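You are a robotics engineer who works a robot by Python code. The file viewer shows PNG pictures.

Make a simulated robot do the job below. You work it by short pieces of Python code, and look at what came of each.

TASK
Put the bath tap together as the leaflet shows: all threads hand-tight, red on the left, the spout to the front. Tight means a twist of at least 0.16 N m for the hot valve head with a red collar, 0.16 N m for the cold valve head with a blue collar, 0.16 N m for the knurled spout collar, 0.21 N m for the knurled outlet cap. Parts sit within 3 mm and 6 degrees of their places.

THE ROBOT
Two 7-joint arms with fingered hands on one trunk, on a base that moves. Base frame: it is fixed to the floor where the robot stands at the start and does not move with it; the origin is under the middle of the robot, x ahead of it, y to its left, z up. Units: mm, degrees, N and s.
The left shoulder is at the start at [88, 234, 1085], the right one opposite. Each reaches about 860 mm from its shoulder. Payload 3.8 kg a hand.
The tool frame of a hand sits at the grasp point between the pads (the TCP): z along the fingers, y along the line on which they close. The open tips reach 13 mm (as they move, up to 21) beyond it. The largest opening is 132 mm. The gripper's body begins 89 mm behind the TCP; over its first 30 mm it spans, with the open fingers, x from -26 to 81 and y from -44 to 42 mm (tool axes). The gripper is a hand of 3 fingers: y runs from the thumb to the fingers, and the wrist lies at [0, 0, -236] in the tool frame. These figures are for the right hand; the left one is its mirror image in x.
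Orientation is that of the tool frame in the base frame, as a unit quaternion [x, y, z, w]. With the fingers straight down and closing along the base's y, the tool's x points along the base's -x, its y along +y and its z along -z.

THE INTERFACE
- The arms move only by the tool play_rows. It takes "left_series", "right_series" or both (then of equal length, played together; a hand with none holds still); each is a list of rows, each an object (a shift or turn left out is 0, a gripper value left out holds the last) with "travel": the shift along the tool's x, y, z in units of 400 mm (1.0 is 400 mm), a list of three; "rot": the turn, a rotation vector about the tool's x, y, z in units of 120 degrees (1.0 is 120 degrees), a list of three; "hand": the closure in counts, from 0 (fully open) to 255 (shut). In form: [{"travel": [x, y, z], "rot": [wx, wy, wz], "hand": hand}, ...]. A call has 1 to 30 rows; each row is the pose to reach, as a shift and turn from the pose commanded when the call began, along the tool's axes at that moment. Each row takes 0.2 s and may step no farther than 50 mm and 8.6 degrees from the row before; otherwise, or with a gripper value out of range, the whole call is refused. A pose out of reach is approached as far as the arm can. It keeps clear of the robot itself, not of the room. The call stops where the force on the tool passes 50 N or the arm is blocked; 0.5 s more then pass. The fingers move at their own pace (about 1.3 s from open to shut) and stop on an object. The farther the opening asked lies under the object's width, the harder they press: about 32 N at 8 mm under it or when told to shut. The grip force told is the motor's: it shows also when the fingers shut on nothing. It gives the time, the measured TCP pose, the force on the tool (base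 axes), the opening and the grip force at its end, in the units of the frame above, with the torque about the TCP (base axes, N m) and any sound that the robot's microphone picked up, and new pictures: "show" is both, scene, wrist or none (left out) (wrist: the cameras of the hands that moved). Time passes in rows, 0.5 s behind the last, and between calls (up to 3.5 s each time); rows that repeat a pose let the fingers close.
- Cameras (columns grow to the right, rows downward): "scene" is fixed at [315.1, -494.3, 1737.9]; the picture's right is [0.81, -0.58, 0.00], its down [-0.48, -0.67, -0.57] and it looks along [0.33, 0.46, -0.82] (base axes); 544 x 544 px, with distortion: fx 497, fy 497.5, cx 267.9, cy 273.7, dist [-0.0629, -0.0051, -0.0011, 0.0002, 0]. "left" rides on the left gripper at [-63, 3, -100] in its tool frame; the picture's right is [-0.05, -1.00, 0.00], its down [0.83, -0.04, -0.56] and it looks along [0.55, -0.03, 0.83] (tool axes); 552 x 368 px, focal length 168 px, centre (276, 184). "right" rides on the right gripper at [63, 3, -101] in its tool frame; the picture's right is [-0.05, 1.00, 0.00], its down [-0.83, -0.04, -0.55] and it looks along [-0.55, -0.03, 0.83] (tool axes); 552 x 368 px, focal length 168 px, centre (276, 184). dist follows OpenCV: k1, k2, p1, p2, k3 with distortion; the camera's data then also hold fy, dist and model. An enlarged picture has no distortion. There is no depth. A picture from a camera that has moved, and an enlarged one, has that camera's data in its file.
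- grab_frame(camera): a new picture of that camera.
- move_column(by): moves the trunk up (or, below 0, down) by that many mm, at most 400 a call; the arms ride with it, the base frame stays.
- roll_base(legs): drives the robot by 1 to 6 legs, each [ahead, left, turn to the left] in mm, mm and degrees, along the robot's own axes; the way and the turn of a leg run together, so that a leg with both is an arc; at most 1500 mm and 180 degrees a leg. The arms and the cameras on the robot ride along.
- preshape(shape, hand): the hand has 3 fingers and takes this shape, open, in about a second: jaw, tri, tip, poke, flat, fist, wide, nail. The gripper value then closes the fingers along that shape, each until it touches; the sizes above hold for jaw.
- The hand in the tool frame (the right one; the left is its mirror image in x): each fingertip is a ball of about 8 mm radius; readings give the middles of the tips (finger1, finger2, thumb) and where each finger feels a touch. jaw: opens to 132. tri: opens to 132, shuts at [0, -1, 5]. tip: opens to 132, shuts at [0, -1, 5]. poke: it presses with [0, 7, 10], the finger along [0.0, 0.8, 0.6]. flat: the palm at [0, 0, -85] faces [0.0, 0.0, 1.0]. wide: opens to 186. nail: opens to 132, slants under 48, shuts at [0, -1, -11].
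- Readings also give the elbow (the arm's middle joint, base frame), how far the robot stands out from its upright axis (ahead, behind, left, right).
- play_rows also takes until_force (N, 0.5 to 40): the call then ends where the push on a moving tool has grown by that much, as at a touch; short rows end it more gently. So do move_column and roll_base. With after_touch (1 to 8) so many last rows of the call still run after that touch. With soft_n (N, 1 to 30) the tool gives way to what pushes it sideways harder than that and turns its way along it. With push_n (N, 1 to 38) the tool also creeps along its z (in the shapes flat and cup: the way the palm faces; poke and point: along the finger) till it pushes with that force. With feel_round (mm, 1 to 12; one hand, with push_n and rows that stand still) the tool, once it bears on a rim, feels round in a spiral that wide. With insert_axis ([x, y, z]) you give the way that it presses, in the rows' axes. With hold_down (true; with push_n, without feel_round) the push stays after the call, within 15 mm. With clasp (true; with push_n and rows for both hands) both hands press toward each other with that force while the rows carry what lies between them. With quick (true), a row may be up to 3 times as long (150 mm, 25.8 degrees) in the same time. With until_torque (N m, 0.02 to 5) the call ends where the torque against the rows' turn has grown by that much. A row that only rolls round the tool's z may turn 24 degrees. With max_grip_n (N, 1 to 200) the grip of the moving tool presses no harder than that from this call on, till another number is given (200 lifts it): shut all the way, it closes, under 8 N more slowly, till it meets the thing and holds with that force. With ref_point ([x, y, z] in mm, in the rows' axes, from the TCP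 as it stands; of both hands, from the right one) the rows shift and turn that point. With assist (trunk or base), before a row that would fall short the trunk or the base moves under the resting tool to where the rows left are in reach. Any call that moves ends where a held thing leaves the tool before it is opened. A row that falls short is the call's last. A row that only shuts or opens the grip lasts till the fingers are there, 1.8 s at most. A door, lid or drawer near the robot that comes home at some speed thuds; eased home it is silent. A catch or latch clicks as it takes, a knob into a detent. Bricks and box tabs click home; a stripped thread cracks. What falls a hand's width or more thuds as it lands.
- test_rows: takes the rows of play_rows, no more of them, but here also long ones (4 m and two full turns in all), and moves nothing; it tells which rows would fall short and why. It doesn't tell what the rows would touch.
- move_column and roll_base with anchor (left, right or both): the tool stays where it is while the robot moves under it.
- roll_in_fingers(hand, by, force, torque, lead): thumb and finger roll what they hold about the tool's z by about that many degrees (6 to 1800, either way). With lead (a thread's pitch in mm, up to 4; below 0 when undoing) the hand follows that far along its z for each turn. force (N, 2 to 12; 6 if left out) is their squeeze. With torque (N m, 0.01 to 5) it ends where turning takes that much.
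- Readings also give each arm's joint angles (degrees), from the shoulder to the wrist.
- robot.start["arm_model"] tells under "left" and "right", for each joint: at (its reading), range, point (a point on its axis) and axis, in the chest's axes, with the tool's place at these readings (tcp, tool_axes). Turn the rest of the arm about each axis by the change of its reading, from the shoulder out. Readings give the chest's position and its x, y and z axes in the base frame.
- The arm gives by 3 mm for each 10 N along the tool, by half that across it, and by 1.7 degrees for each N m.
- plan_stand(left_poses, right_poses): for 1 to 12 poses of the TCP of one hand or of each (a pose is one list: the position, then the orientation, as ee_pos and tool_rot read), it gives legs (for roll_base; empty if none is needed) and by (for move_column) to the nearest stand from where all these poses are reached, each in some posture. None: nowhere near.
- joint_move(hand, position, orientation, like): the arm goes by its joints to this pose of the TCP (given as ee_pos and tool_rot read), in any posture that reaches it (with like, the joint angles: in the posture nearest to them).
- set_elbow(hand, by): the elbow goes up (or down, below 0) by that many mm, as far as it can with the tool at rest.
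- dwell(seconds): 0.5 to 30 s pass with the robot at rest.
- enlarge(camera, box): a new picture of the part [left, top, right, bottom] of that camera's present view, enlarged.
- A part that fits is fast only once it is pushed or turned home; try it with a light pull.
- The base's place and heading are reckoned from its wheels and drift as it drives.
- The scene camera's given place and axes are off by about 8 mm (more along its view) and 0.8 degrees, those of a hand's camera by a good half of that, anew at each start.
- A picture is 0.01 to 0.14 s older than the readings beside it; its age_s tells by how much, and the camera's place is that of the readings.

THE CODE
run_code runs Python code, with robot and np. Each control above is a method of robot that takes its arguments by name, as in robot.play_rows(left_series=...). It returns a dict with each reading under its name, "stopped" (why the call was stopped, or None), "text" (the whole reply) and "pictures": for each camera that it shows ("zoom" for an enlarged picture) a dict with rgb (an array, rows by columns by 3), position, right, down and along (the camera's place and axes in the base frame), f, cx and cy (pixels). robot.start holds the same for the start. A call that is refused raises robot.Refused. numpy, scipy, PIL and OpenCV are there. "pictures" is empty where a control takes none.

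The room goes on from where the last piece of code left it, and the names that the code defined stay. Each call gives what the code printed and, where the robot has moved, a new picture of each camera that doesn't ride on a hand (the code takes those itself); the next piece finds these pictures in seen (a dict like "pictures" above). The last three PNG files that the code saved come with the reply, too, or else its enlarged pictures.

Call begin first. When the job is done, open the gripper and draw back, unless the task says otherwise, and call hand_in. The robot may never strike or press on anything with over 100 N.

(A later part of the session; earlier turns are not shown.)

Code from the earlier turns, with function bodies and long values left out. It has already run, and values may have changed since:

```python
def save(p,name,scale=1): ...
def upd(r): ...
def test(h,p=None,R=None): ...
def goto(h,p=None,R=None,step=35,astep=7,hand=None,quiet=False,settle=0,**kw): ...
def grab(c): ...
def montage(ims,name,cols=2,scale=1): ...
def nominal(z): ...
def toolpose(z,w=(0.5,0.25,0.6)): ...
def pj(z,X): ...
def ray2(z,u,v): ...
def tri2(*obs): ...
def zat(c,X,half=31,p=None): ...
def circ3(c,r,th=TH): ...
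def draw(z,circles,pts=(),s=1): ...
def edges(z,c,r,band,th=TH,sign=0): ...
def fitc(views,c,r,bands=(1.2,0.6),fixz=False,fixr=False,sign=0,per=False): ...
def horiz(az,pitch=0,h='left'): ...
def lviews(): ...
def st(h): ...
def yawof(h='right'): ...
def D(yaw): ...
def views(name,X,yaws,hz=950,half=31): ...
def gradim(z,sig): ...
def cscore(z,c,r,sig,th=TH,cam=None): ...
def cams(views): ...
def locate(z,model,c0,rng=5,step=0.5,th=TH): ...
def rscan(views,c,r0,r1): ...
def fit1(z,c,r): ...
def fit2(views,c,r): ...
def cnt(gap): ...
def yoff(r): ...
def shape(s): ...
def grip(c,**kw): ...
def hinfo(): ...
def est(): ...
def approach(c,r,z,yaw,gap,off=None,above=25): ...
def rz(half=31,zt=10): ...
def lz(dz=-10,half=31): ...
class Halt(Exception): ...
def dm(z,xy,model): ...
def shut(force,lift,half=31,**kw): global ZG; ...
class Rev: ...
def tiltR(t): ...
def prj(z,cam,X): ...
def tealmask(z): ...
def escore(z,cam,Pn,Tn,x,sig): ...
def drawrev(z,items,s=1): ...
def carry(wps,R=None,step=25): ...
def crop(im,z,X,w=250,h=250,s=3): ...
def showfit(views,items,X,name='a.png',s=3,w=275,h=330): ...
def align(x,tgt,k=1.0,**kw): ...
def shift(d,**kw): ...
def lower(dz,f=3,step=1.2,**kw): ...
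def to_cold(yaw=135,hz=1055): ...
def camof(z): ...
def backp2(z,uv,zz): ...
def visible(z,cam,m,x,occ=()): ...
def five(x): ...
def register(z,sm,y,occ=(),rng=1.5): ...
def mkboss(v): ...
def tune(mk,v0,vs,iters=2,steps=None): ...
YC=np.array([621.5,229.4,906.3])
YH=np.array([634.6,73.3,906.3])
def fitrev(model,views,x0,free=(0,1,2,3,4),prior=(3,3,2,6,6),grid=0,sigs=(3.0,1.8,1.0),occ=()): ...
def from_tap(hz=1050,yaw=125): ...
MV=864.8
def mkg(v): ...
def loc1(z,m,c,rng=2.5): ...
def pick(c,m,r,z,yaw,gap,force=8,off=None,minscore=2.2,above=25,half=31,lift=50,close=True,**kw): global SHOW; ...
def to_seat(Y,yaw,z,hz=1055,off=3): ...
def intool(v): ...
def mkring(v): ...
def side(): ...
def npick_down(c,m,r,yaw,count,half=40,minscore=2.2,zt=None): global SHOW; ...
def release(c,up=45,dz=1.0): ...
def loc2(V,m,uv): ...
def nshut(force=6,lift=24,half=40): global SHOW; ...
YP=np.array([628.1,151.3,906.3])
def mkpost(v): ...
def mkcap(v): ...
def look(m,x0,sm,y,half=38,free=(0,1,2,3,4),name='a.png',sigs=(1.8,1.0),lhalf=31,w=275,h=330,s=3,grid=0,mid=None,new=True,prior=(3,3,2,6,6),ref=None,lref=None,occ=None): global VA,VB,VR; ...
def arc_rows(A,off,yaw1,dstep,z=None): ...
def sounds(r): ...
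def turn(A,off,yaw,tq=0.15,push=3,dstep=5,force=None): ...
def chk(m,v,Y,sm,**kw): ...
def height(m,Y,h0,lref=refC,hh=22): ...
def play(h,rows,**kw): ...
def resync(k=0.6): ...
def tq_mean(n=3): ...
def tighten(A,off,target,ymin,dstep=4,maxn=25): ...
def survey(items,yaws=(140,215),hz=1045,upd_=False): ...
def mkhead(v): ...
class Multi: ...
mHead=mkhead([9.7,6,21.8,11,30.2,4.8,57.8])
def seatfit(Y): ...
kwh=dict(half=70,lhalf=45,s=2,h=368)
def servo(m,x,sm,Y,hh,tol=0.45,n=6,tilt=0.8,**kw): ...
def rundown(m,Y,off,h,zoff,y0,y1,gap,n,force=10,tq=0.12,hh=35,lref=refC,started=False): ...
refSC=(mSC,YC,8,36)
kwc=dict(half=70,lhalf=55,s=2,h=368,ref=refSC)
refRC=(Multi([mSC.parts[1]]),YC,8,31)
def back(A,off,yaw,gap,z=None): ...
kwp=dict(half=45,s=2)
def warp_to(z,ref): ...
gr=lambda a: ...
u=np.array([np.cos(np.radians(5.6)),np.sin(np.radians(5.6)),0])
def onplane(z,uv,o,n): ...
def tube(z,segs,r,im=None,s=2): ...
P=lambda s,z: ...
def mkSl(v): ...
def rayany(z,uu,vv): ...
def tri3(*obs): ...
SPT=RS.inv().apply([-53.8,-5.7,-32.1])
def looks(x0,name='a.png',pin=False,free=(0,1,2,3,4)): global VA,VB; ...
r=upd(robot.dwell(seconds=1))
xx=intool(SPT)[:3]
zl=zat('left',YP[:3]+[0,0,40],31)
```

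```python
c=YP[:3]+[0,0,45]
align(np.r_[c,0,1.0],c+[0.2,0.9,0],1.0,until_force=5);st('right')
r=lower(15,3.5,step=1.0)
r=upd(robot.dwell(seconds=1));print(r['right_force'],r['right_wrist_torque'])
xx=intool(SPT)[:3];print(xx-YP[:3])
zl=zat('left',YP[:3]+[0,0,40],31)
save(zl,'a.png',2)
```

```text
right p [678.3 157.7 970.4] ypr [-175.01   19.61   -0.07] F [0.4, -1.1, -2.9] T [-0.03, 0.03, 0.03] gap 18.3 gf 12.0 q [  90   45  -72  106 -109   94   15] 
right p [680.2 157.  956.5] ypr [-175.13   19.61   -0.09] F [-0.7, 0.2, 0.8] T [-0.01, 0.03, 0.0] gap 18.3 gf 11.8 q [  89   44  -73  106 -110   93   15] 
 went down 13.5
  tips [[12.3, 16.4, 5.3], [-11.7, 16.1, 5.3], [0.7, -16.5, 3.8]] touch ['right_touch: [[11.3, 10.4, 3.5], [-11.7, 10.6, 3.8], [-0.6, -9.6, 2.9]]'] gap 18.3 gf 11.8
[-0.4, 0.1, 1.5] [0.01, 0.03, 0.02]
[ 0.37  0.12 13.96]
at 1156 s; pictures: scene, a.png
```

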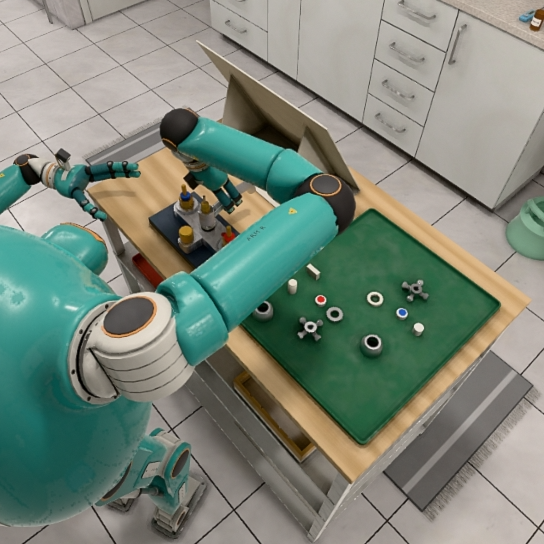

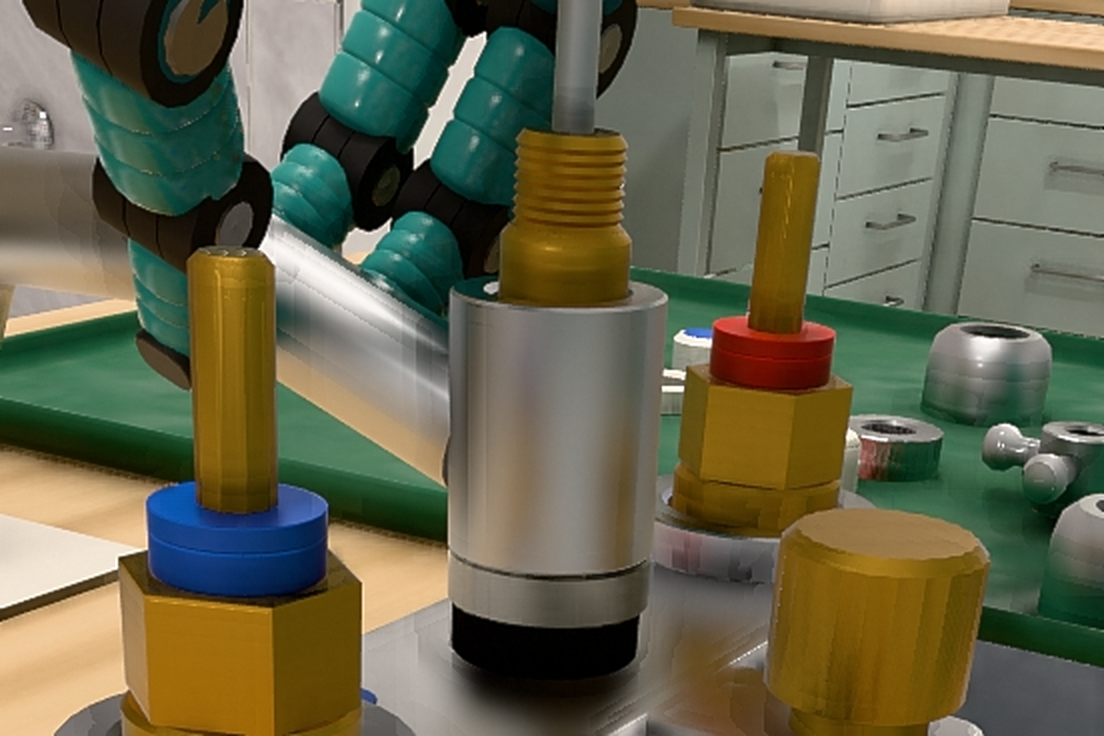

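```python
shift([0,0,0.8],settle=0)
grip(cnt(38));play('right',[{'hand':cnt(38)}]);hinfo();st('right')
r=shift([0,0,45],until_force=4);r=goto('right',[668,156,1030],D(184.8),until_force=4,settle=2)
g=grab('right');z1=zat('right',YP[:3]+u*55+[0,0,40],85,g)
def spoutsegs(az,z0=906.3+16):
    uu=np.array([np.cos(np.radians(az)),np.sin(np.radians(az)),0]);Q=lambda s,h:np.r_[YP[:2],z0+h]+uu*s
    return [(Q(16,19),Q(72,35.5)),(Q(72,35.5),Q(118,34))]
zl=zat('left',YP[:3]+u*30+[0,0,40],45)
montage([tube(z1,spoutsegs(4.8),10.7),tube(zl,spoutsegs(4.8),10.7)],'a.png',1)
```

```text
tips [[11.9, 28.3, 4.6], [-11.9, 27.3, 5.4], [0.7, -29.1, 3.8]] touch [] gap 40.5 gf 0.1
right p [680.2 156.9 956.3] ypr [-175.13   19.61   -0.09] F [-0.2, -0.2, -0.4] T [0.01, 0.02, 0.03] gap 40.5 gf 0.1 q [  89   44  -73  106 -110   93   15] 
right p [ 669.2  156.8 1030.5] ypr [-174.96   -0.22   -0.24] F [-0.1, 0.5, 0.0] T [0.03, 0.0, 0.0] gap 40.5 gf 0.1 q [ 93  45 -63  92 -86  99   2]
at 1162 s; pictures: scene, a.png
```

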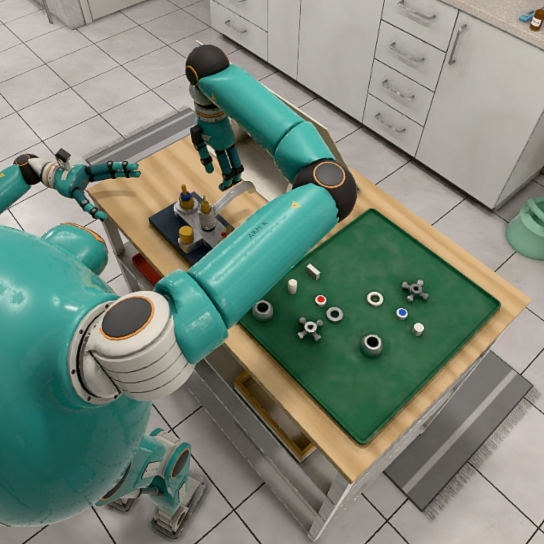

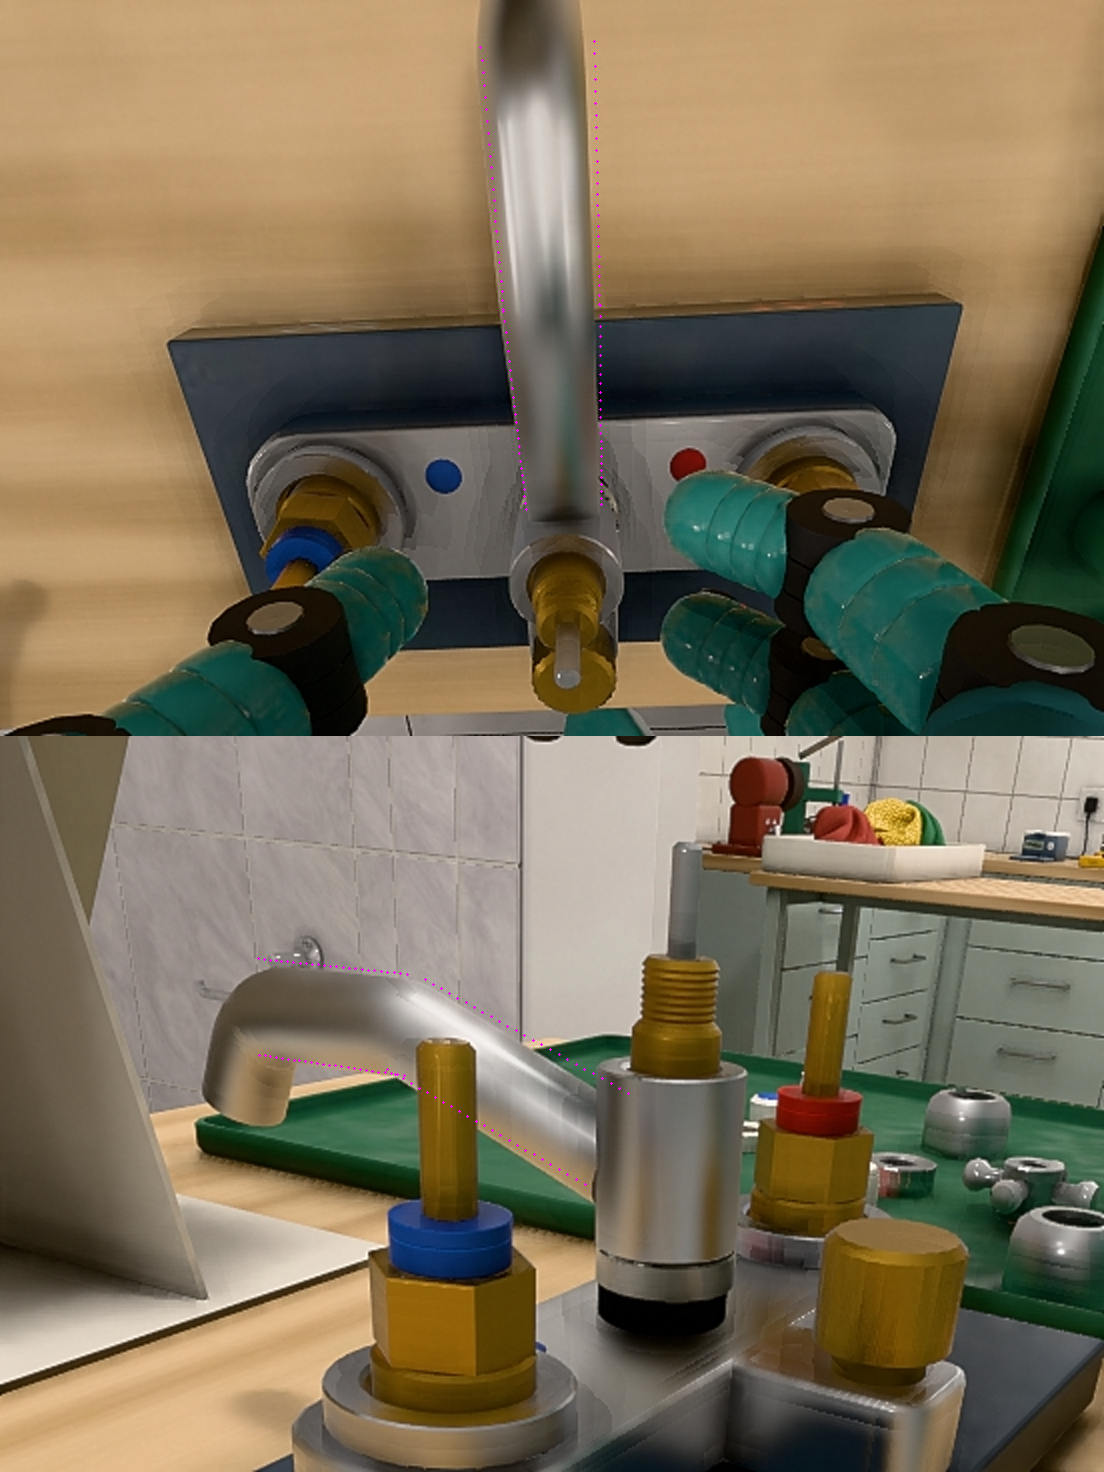

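```python
from_tap(1050,125);shape('tip');grip(cnt(70))
VB_=views('shroudB',[730,-264,885],[20,160],hz=945,half=40)
st('right')
montage(VB_+[zat('left',[604,-77,880],20)],'a.png',2)
```

```text
right p [ 729.4 -262.8  945.3] ypr [160.08   0.02   0.11] F [0.2, -0.1, -0.4] T [-0.02, 0.04, -0.01] gap 73.9 gf 0.0 q [ 53 112 -61 115 -77  68 -22]
at 1178 s; pictures: scene, a.png
```

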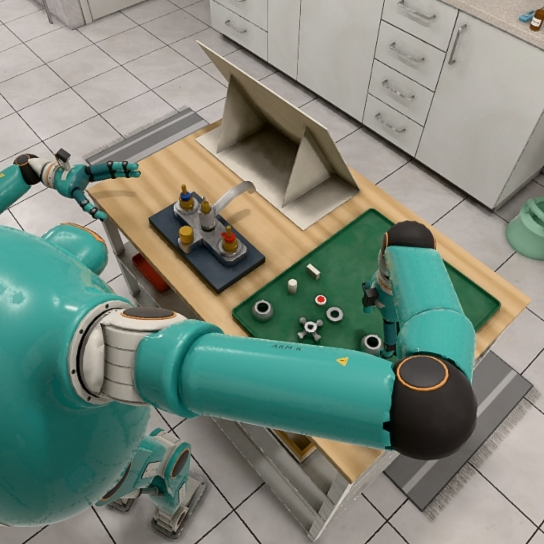

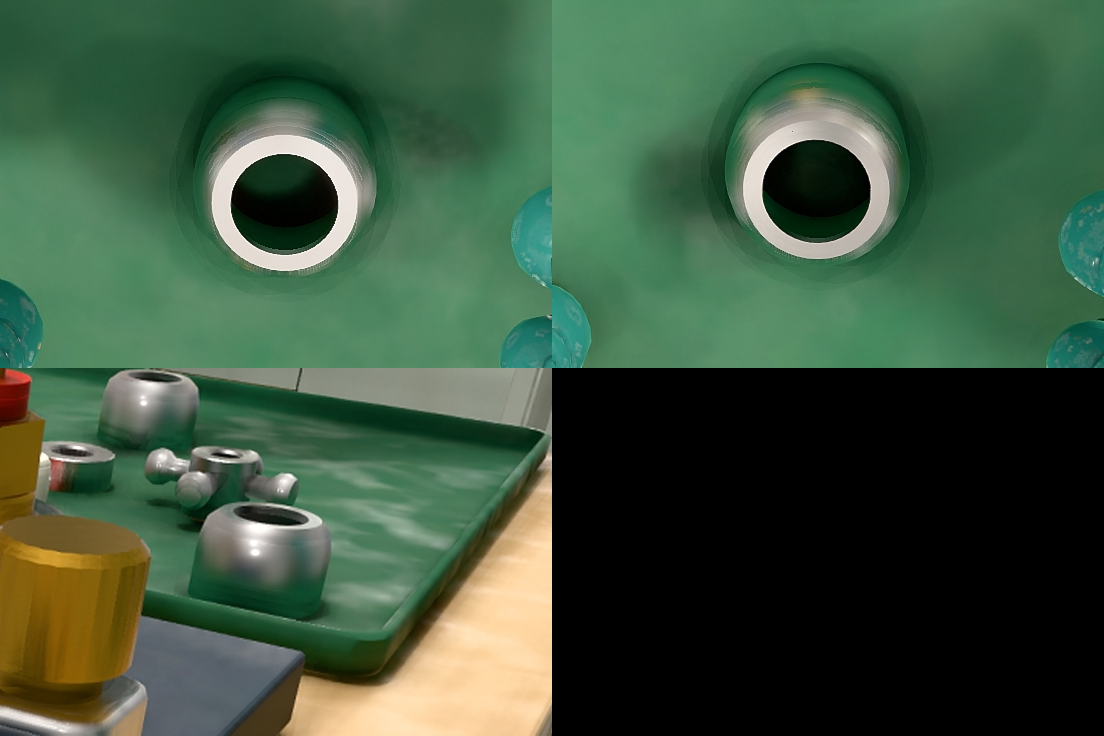

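```python
c,e=tri2((VB_[0],284,202),(VB_[1],816-552,190));print(c,e)
f1=fit2(VB_,c,11.8);f2=fit2(VB_,c,16);print(f1,f2)
c=f1[0]
for z in VB_: print(rscan([z],np.r_[fit1(z,c,11.8)[0][:2],c[2]],8,20))
def mkSh(v):
    r0,r1,h1,r2,h2,rt,ri,H=v
    return Rev([(0,r0),(h1,r1),(h2,r2),(H,rt)],[(0,18),(H-5,ri),(H,ri)],circles=[(0,r0),(H,rt),(H,ri)])
H=c[2]-MV;vSh=[22,21.5,H-10,19,H-3,f2[1],f1[1],H]
SB=np.r_[c[:2],MV]
zl=zat('left',[604,-77,880],20)
vSh=tune(mkSh,vSh,[(z,SB) for z in VB_],iters=1);vSh=tune(mkSh,vSh,[(z,SB) for z in VB_],iters=2);mSh=mkSh(vSh)
montage([drawrev(z,[(mSh,SB)],2) for z in VB_],'a.png',1)
```

```text
[ 731.94 -261.64  888.53] [0.3, 0.3]
(array([ 732.02, -261.68,  890.42]), 11.49, [0.24, 0.24], [8.2, 8.4]) (array([ 732.01, -261.62,  890.37]), 15.55, [0.23, 0.23], [5.2, 4.4])
[(10.5, 2.34), (11.5, 8.17), (15.6, 5.19), (16.7, 2.0), (17.4, 1.89), (18.3, 1.56)]
[(10.4, 1.59), (11.5, 8.41), (15.5, 4.37), (16.7, 1.48), (17.7, 1.95), (18.1, 2.07), (19.2, 1.42)]
[21.4  22.1  15.02 18.4  22.02 15.55 11.49 25.62] 5.011981931210514
[20.8  22.7  14.42 17.8  21.42 15.55 11.49 25.62] 5.412816247030593
[20.6  22.9  14.22 17.6  21.22 15.55 11.49 25.62] 5.560656243512885
at 1178 s; pictures: a.png
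```

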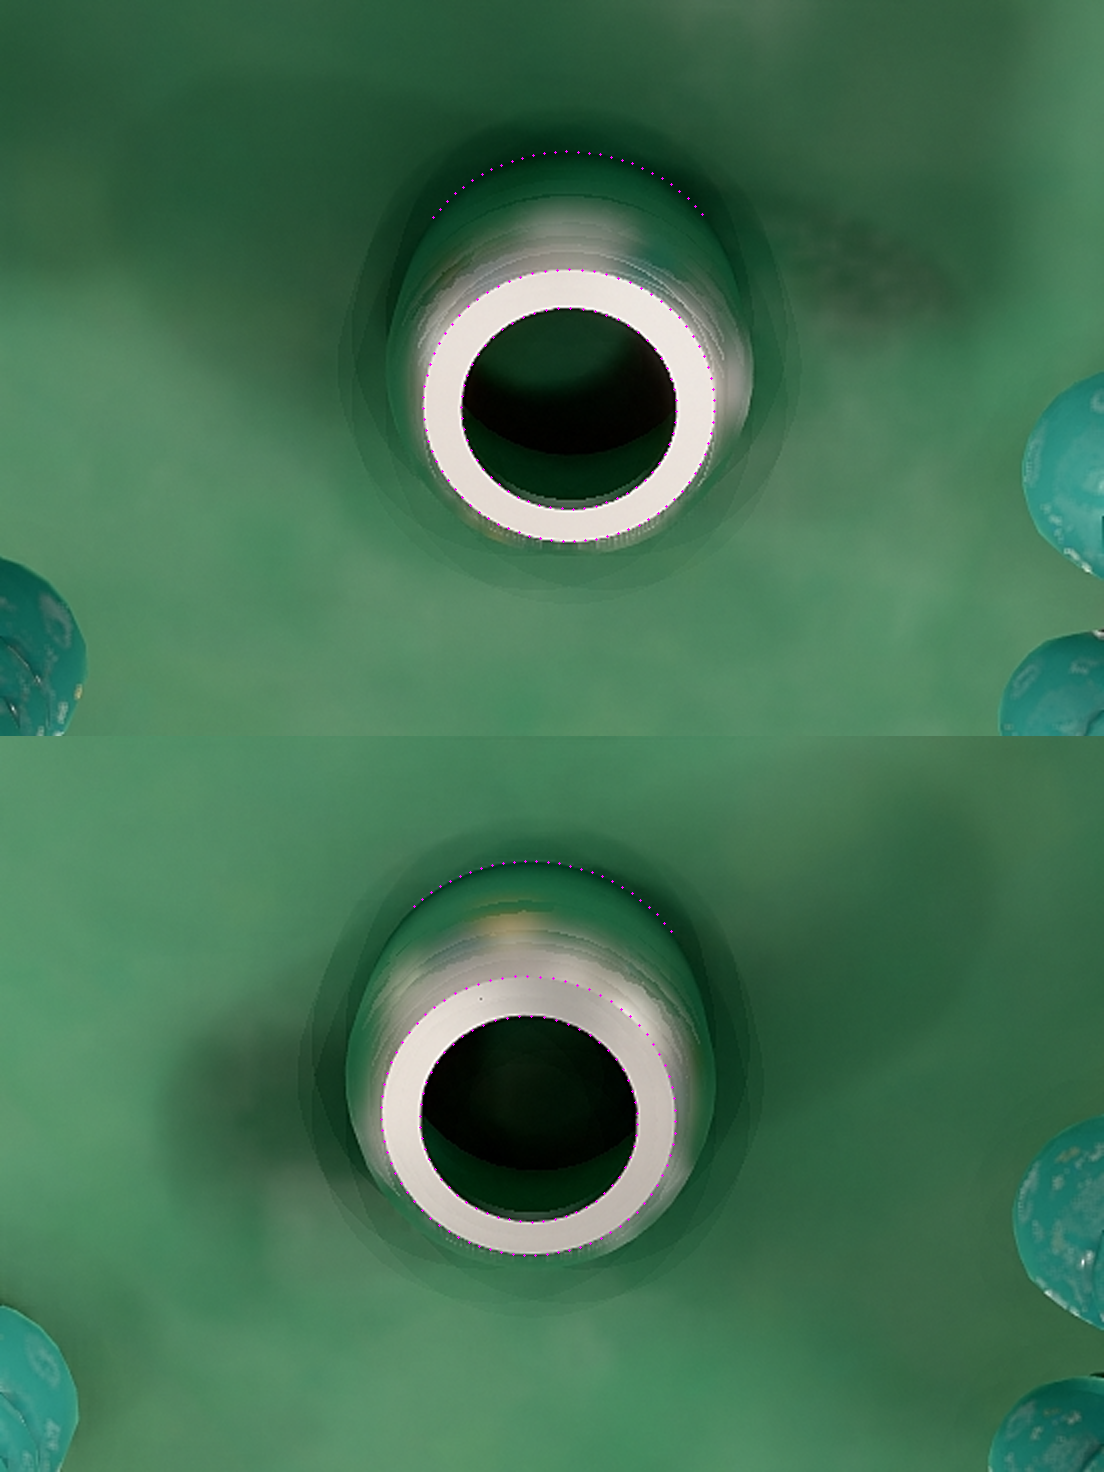

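```python
def mkSh(v):
    r0,r1,h1,r2,h2,rt,ri,H=v
    return Rev([(0,r0),(h1,r1),(h2,r2),(H,rt)],[(0,16.2),(H-4,ri),(H,ri)],circles=[(0,r0),(H,rt),(H,ri)])
vSh=[20.6,20.2,16,18.5,21.5,15.55,11.5,25.6];mSh=mkSh(vSh)
for z in VB_: z['dcam']=np.zeros(3)
SB=loc2(VB_,mSh,(284,202));print(SB)
pick(SB,mSh,20.5,882,125,52,force=8,half=36,lift=45)
```

```text
[(array([ 731.98, -261.91]), 5.2), (array([ 732.01, -261.43]), 5.2)]
[ 732.   -261.67  864.8 ]
 hover [-0.02 -0.07] 4.6
 down [-0.24  0.63] 4.3 in tool [ 0.29  1.18 17.31]
right p [ 732.4 -260.6  881.6] ypr [124.87   0.     0.26] F [0.3, 0.1, -0.6] T [0.0, 0.03, 0.0] gap 34.2 gf 8.0 q [ 47 106 -63 113 -84  62  16] 
  tips [[12.8, 24.5, 4.7], [-11.6, 25.0, 4.4], [0.9, -25.3, 3.9]] touch ['right_touch: [[7.7, 19.3, 6.0], [-8.3, 20.5, 4.9], [0.5, -18.0, 4.4]]'] gap 34.2 gf 8.0
  tips [[12.8, 24.5, 4.7], [-11.6, 25.0, 4.4], [0.9, -25.3, 3.9]] touch ['right_touch: [[7.9, 19.9, 4.5], [-8.4, 19.9, 4.8], [0.1, -18.4, 3.7]]'] gap 32.9 gf 7.7
at 1186 s; pictures: scene, a.png
```

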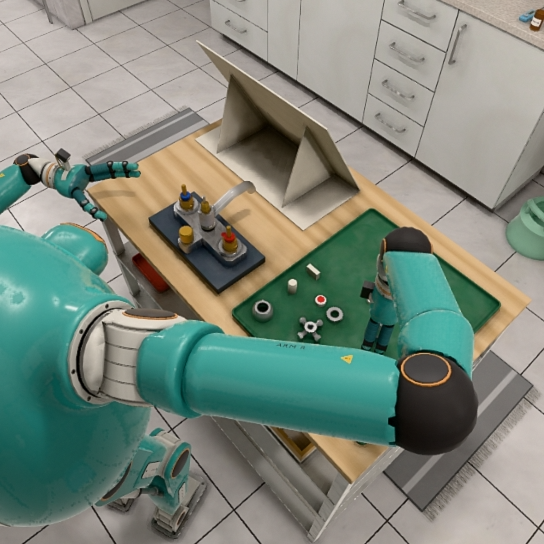

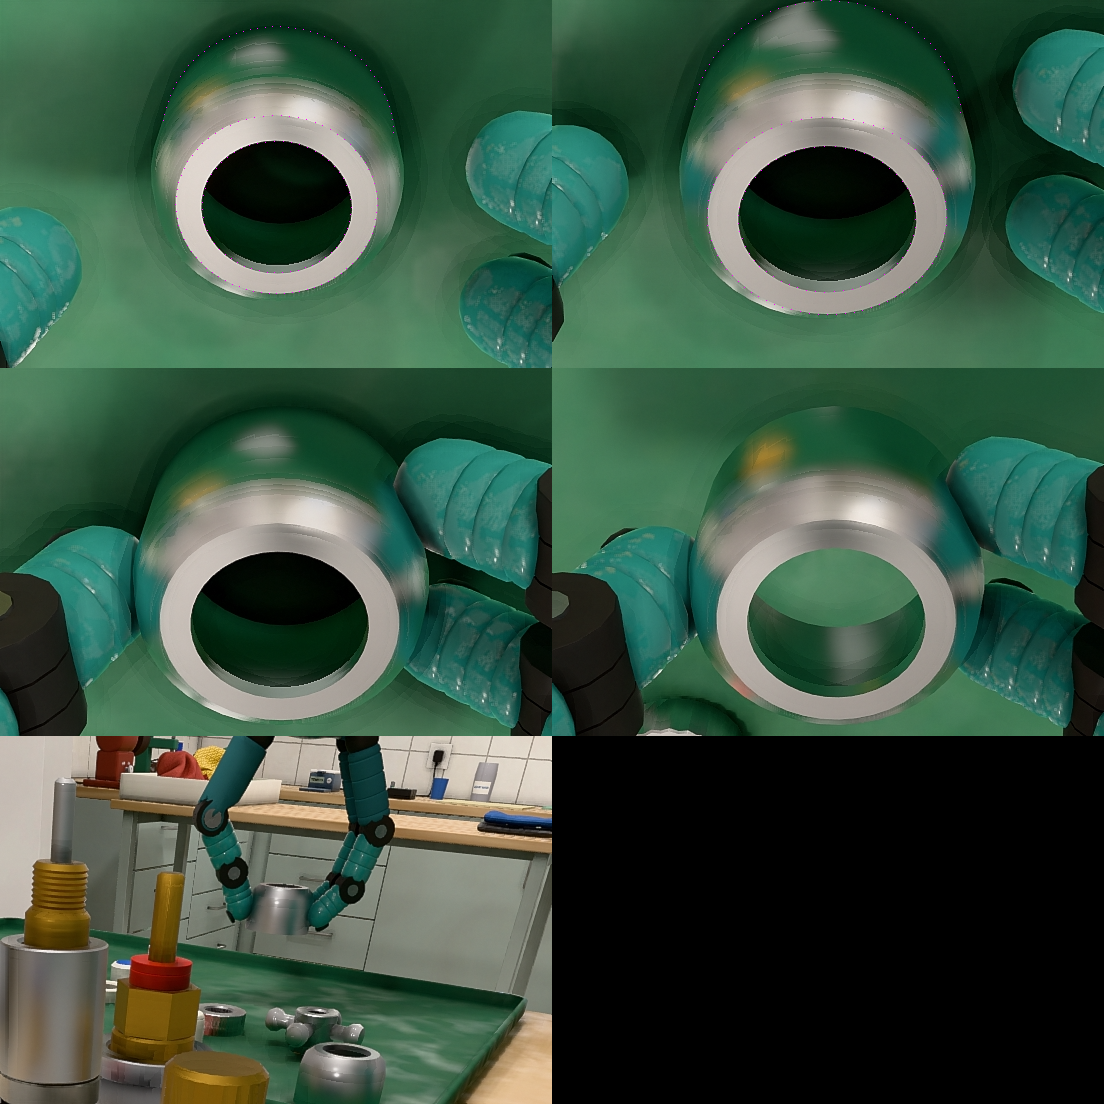

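```python
print(mHead.o, kwh, kwc, kwp, refRC[1:],refSC[1:])
HC=YC[:3]+[0,0,7.5];HH=YH[:3]+[0,0,8.2]
to_seat(YC,135,998,off=1.2)
x=look(mSh,intool([0.3,1.2,17]),mHead,HC,half=45,lhalf=40,s=2)
```

```text
[[ 0.    9.7 ]
 [ 6.    9.7 ]
 [ 6.01 14.3 ]
 [21.8  14.3 ]
 [21.81 11.  ]
 [30.2  11.  ]
 [30.21  4.8 ]
 [56.8   4.8 ]
 [57.8   3.8 ]] {'half': 70, 'lhalf': 45, 's': 2, 'h': 368} {'half': 70, 'lhalf': 55, 's': 2, 'h': 368, 'ref': (<Multi object at 0x7ffae4b41950>, array([621.5, 229.4, 906.3]), 8, 36)} {'half': 45, 's': 2} (array([621.5, 229.4, 906.3]), 8, 31) (array([621.5, 229.4, 906.3]), 8, 36)
right p [622.3 230.  997.7] ypr [135.18   0.15   0.06] F [0.4, -1.3, -0.2] T [-0.01, -0.01, -0.03] gap 33.2 gf 7.9 q [ 95  32 -67  84 -89  96  57] 
  tips [[11.8, 24.2, 4.9], [-11.6, 25.0, 4.4], [0.9, -25.3, 3.9]] touch ['right_touch: [[8.4, 18.8, 4.7], [-8.4, 20.8, 4.1], [0.5, -18.0, 4.0]]'] gap 33.2 gf 7.9
part [620.99 229.81 979.58   0.49   0.3 ] [2.8, 3.5] in tool [-0.57  0.68 18.13] | reg [([-0.2, 0.21], 3.1), ([-0.02, -0.88], 4.2)] | d [-0.51  0.41 65.78]
at 1196 s; pictures: scene, a.png
```

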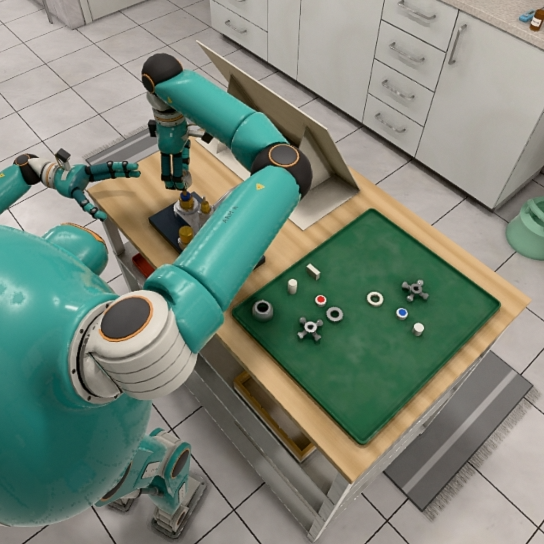

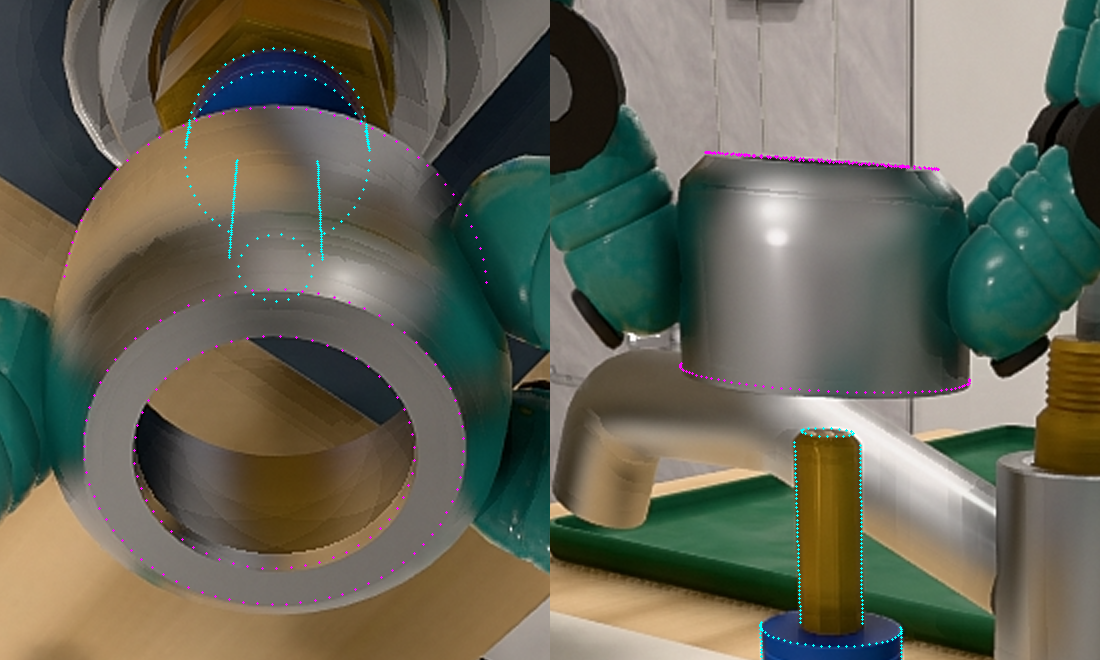

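```python
x=servo(mSh,x,mHead,HC,27,tol=0.5,n=4,half=45,lhalf=40,s=2)
```

```text
part [622.6  229.45 939.13  -0.62  -0.47] [3.0, 4.5] in tool [-0.72  0.74 19.75] | reg [([-0.51, 0.14], 3.2), ([0.12, 0.22], 2.6)] | d [ 1.1   0.05 25.33]
part [622.4  229.98 939.4   -0.81  -0.57] [2.9, 4.3] in tool [-0.95  0.9  20.43] | reg [([0.67, 0.76], 3.1), ([0.15, 1.29], 2.4)] | d [ 0.9   0.58 25.6 ]
part [621.03 229.05 942.57  -0.27  -0.05] [3.4, 4.3] in tool [-0.38  0.84 18.36] | reg [([0.38, 0.14], 2.9), ([-0.02, -0.85], 2.2)] | d [-0.47 -0.35 28.77]
part [621.41 228.69 942.46   0.07   0.19] [4.2, 1.6] in tool [-0.04  0.87 17.31] | reg [([-0.04, 0.15], 3.1), ([0.01, 1.06], 2.3)] | d [-0.09 -0.71 28.66]
at 1200 s; pictures: scene, a.png
```

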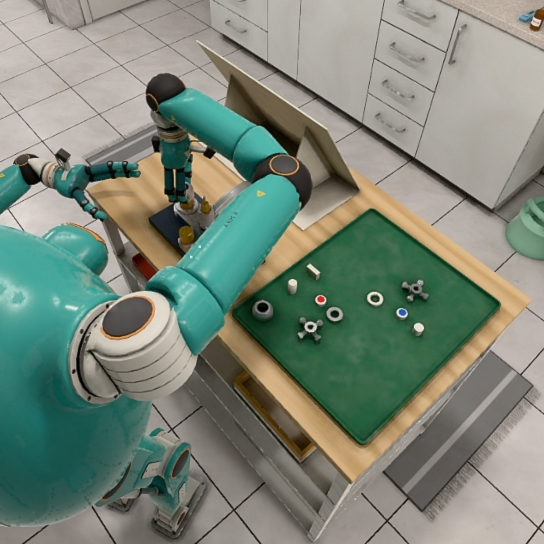

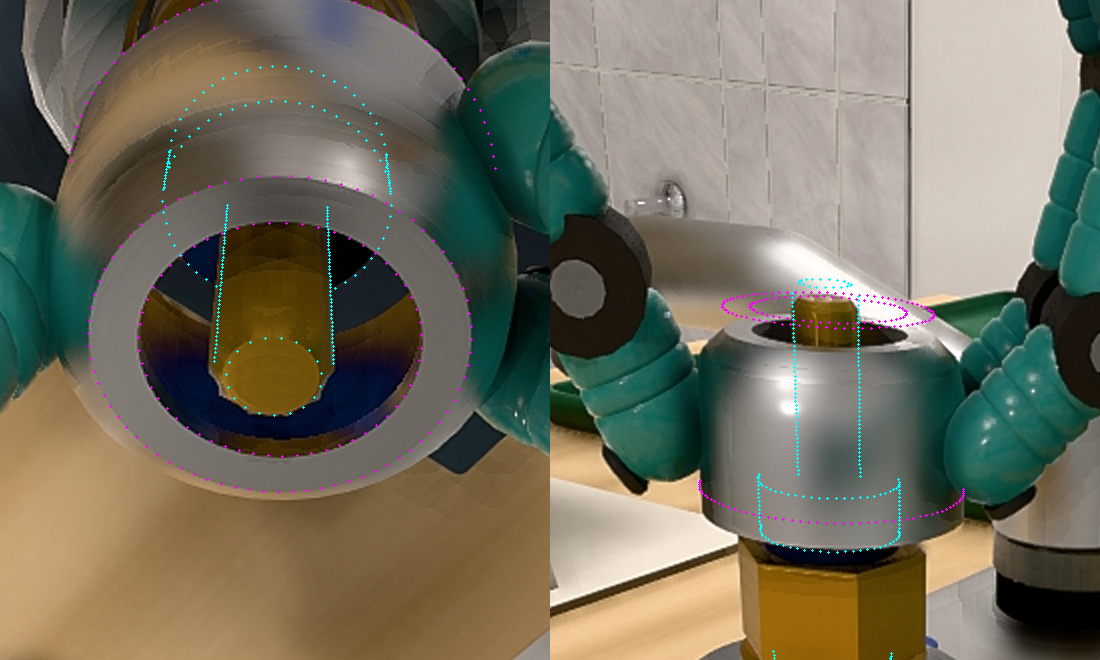

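```python
kwS=dict(half=45,lhalf=40,s=2,lref=refRC)
x=look(mSh,intool([-0.3,0.9,18.2]),mHead,HC,**kwS)
```

```text
part [621.22 229.   941.32  -0.32  -0.1 ] [3.4, 4.5] in tool [-0.41  0.78 18.44] | reg [([-0.04, 0.17], 3.1), ([-0.18, -0.91], 3.1)] | d [-0.28 -0.4  27.52]
at 1200 s; pictures: a.png
```

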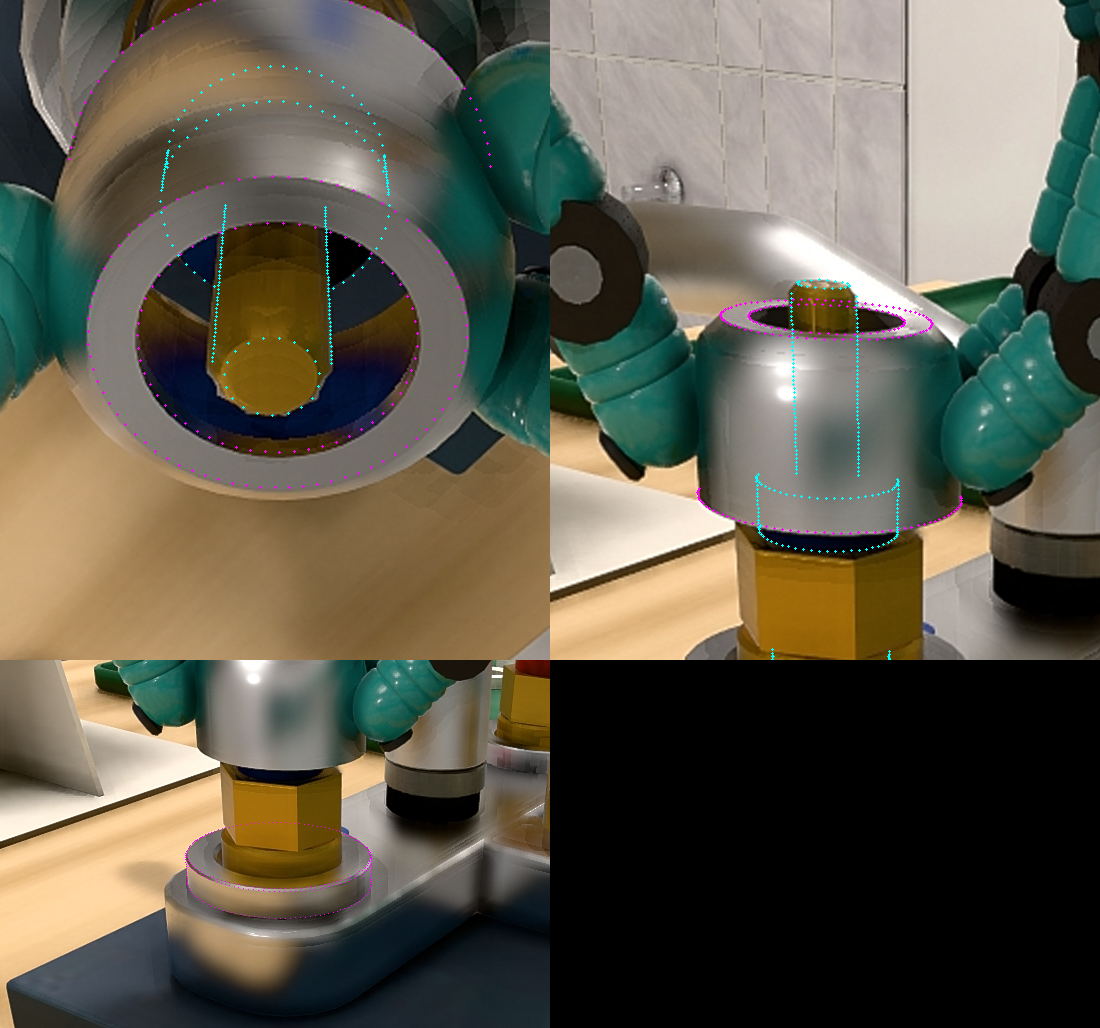

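```python
shift([0.25,0.35,0],settle=0)
r=lower(15.5,2.5,step=1.2)
x=look(mSh,intool([-0.4,0.8,18.4]),mHead,HC,**kwS)
```

```text
right p [622.3 230.6 943.9] ypr [135.18   0.15   0.06] F [0.0, -0.5, -0.7] T [-0.02, 0.0, 0.02] gap 33.1 gf 8.7 q [ 91  30 -70  85 -93  91  57] 
 went down 16.0
  tips [[11.8, 24.2, 4.9], [-11.6, 25.0, 4.4], [0.9, -25.3, 3.9]] touch ['right_touch: [[8.0, 18.6, 5.0], [-7.8, 20.2, 4.8], [0.1, -17.3, 4.6]]'] gap 33.1 gf 8.7
part [621.08 229.64 925.2   -0.08  -0.14] [3.5, 4.5] in tool [-0.47  0.66 18.58] | reg [([-0.53, 0.47], 3.2), ([-0.18, -0.91], 3.3)] | d [-0.42  0.24 11.4 ]
at 1204 s; pictures: scene, a.png
```

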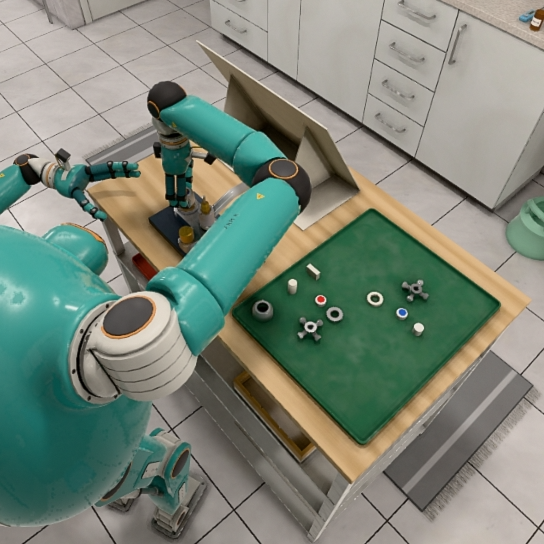

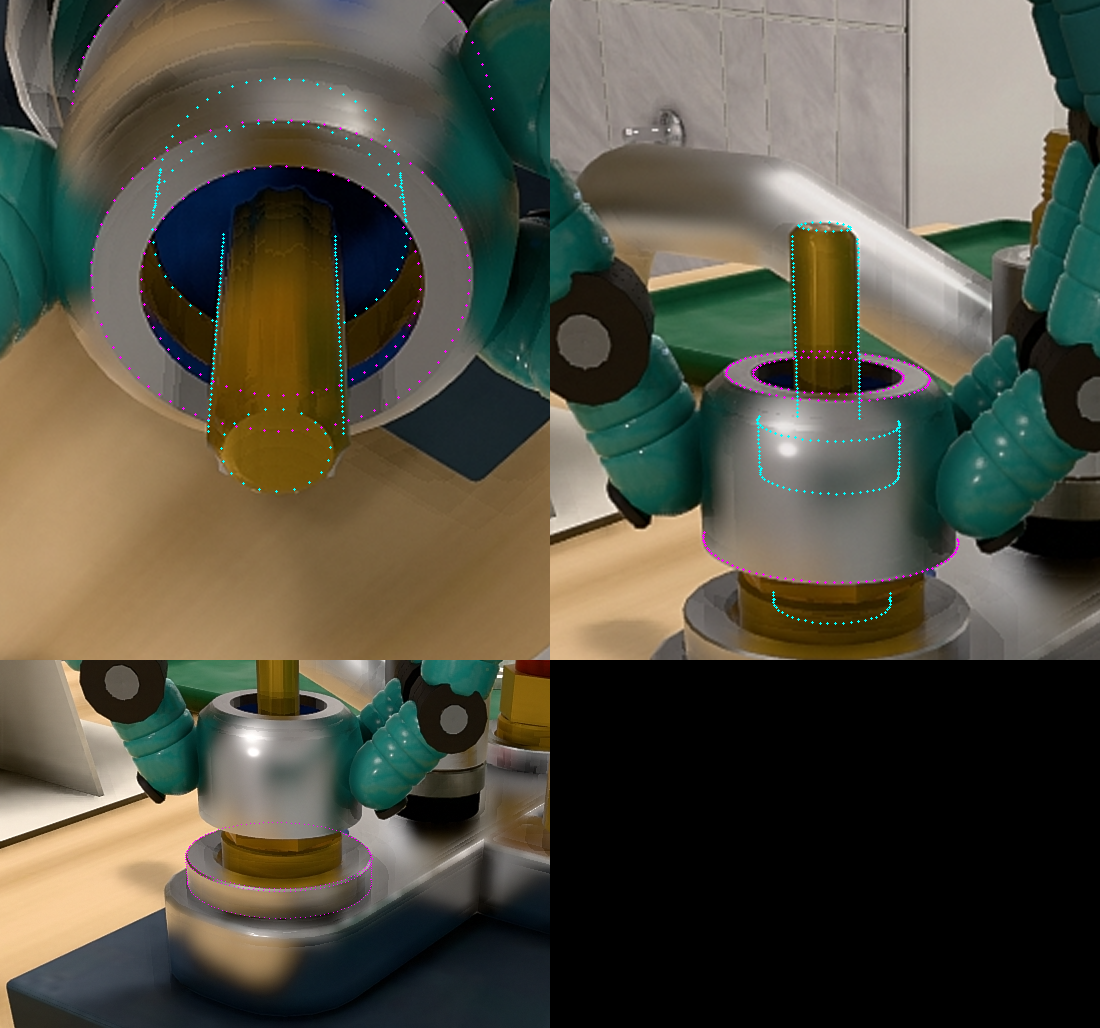

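```python
r=lower(14,3,step=1.0)
x=look(mSh,intool([-0.4,0.8,18.4]),mHead,HC,**kwS)
```

```text
right p [621.9 231.1 932.2] ypr [135.18   0.19   0.17] F [0.6, 0.0, 1.4] T [0.02, 0.0, -0.04] gap 33.2 gf 7.7 q [ 90  30 -71  84 -94  90  57] stopped in row 16 (right hand): the force on the tool changed by as much as was asked; the commanded pose now 
 went down 12.2
  tips [[11.8, 24.8, 4.4], [-11.6, 25.0, 4.4], [0.9, -25.3, 3.9]] touch ['right_touch: [[8.5, 19.5, 5.4], [-7.5, 19.7, 5.7], [0.1, -16.9, 3.7]]'] gap 33.2 gf 7.7
part [620.96 229.97 913.64  -0.23   0.22] [3.2, 3.9] in tool [-0.54  0.73 17.83] | reg [([-0.57, 0.8], 3.0), ([-0.21, -0.84], 3.4)] | d [-0.54  0.57 -0.16]
at 1208 s; pictures: scene, a.png
```

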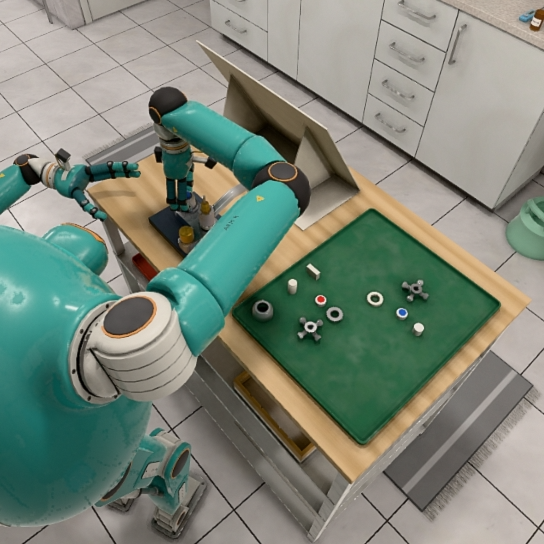

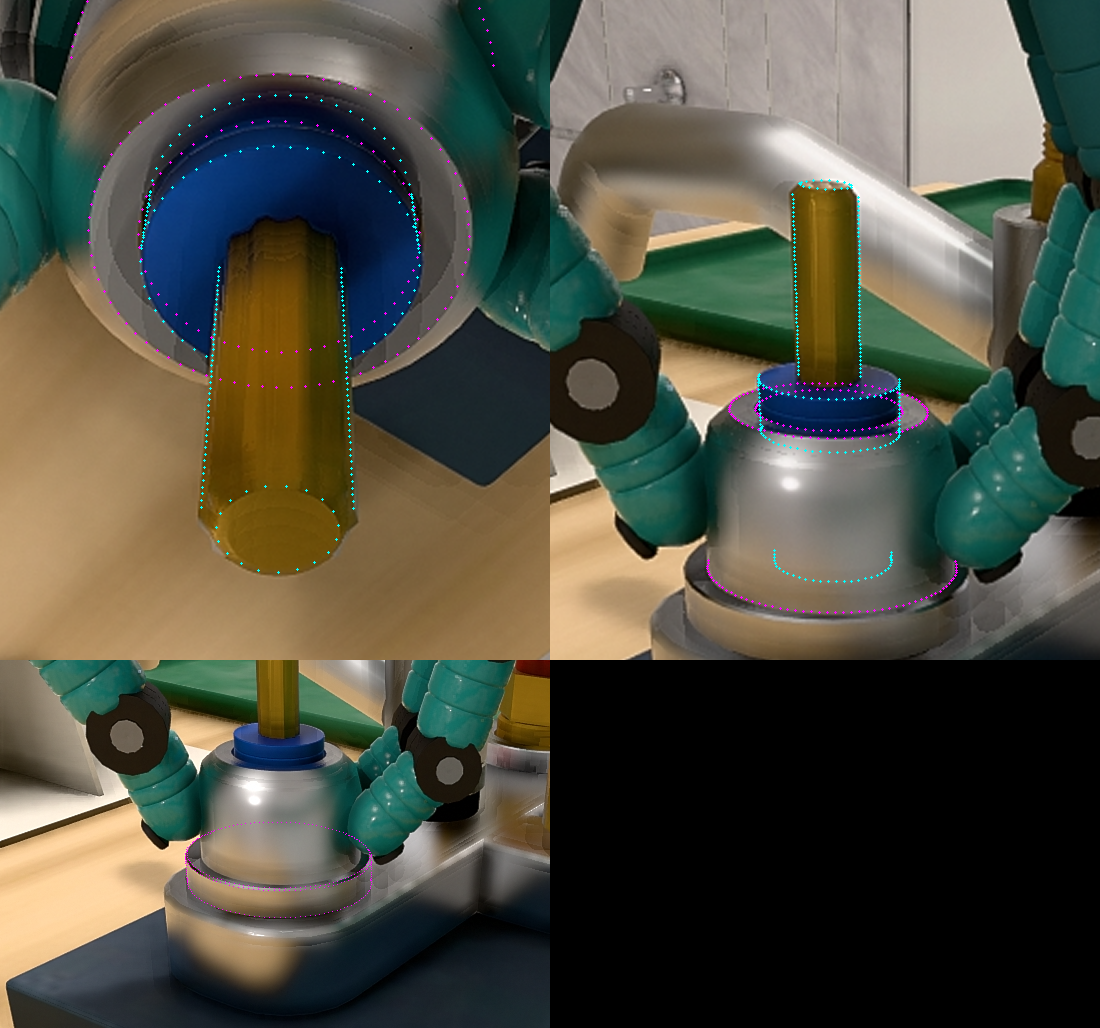

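```python
release(cnt(50),up=65,dz=0.3)
zc=zat('left',YC[:3]+[0,0,25],31)
from_tap(1050,125)
goto('right',[660,-80,975],D(125),settle=1)
test('right',[606,-75,882],D(125))
z=zat('right',[604,-77,885],40)
montage([zc,z],'a.png',2)
```

```text
tips [[11.3, 33.9, 4.8], [-12.3, 34.4, 5.0], [-0.5, -35.1, 3.1]] touch [] gap 52.4 gf 0.1
right p [660.5 -79.8 976. ] ypr [125.08   0.1   -0.05] F [0.0, 0.2, 0.3] T [0.03, -0.05, -0.04] gap 52.6 gf 0.0 q [ 70  87 -56 128 -84  87  53] 
every row is in reach
right fingertips at the last pose, as now bent (base frame): [[585.0, -105.0, 878.0], [571.0, -85.0, 878.0], [634.0, -56.0, 879.0]]
at 1219 s; pictures: scene, a.png
```

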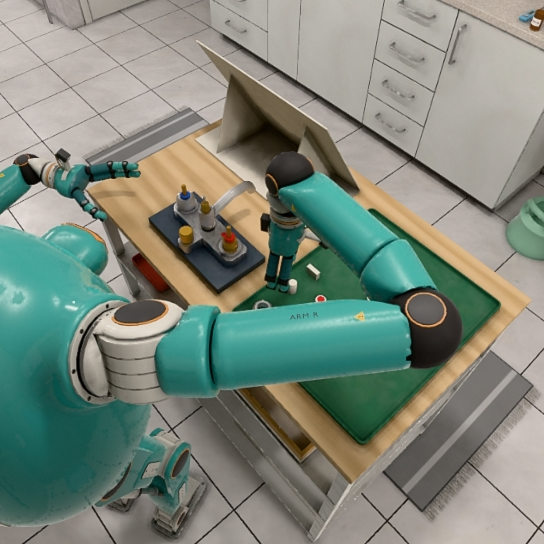

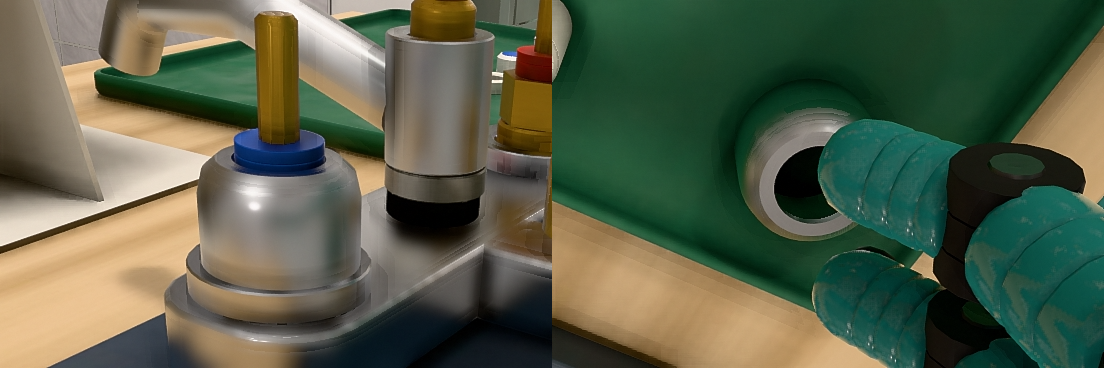

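```python
goto('right',[612,-72,945],D(140),settle=2)
g=grab('right');z1=zat('right',[606,-72,880],62,g);z2=zat('right',[606,-72,885],40,g)
save(z1,'a.png',2);save(z2,'b.png',1)
```

```text
right p [611.  -73.6 946.2] ypr [140.12   0.11  -0.04] F [-0.5, -0.4, -0.2] T [-0.03, 0.02, -0.01] gap 52.6 gf 0.1 q [ 68  85 -59 137 -89  84  48]
at 1220 s; pictures: scene, a.png, b.png
```

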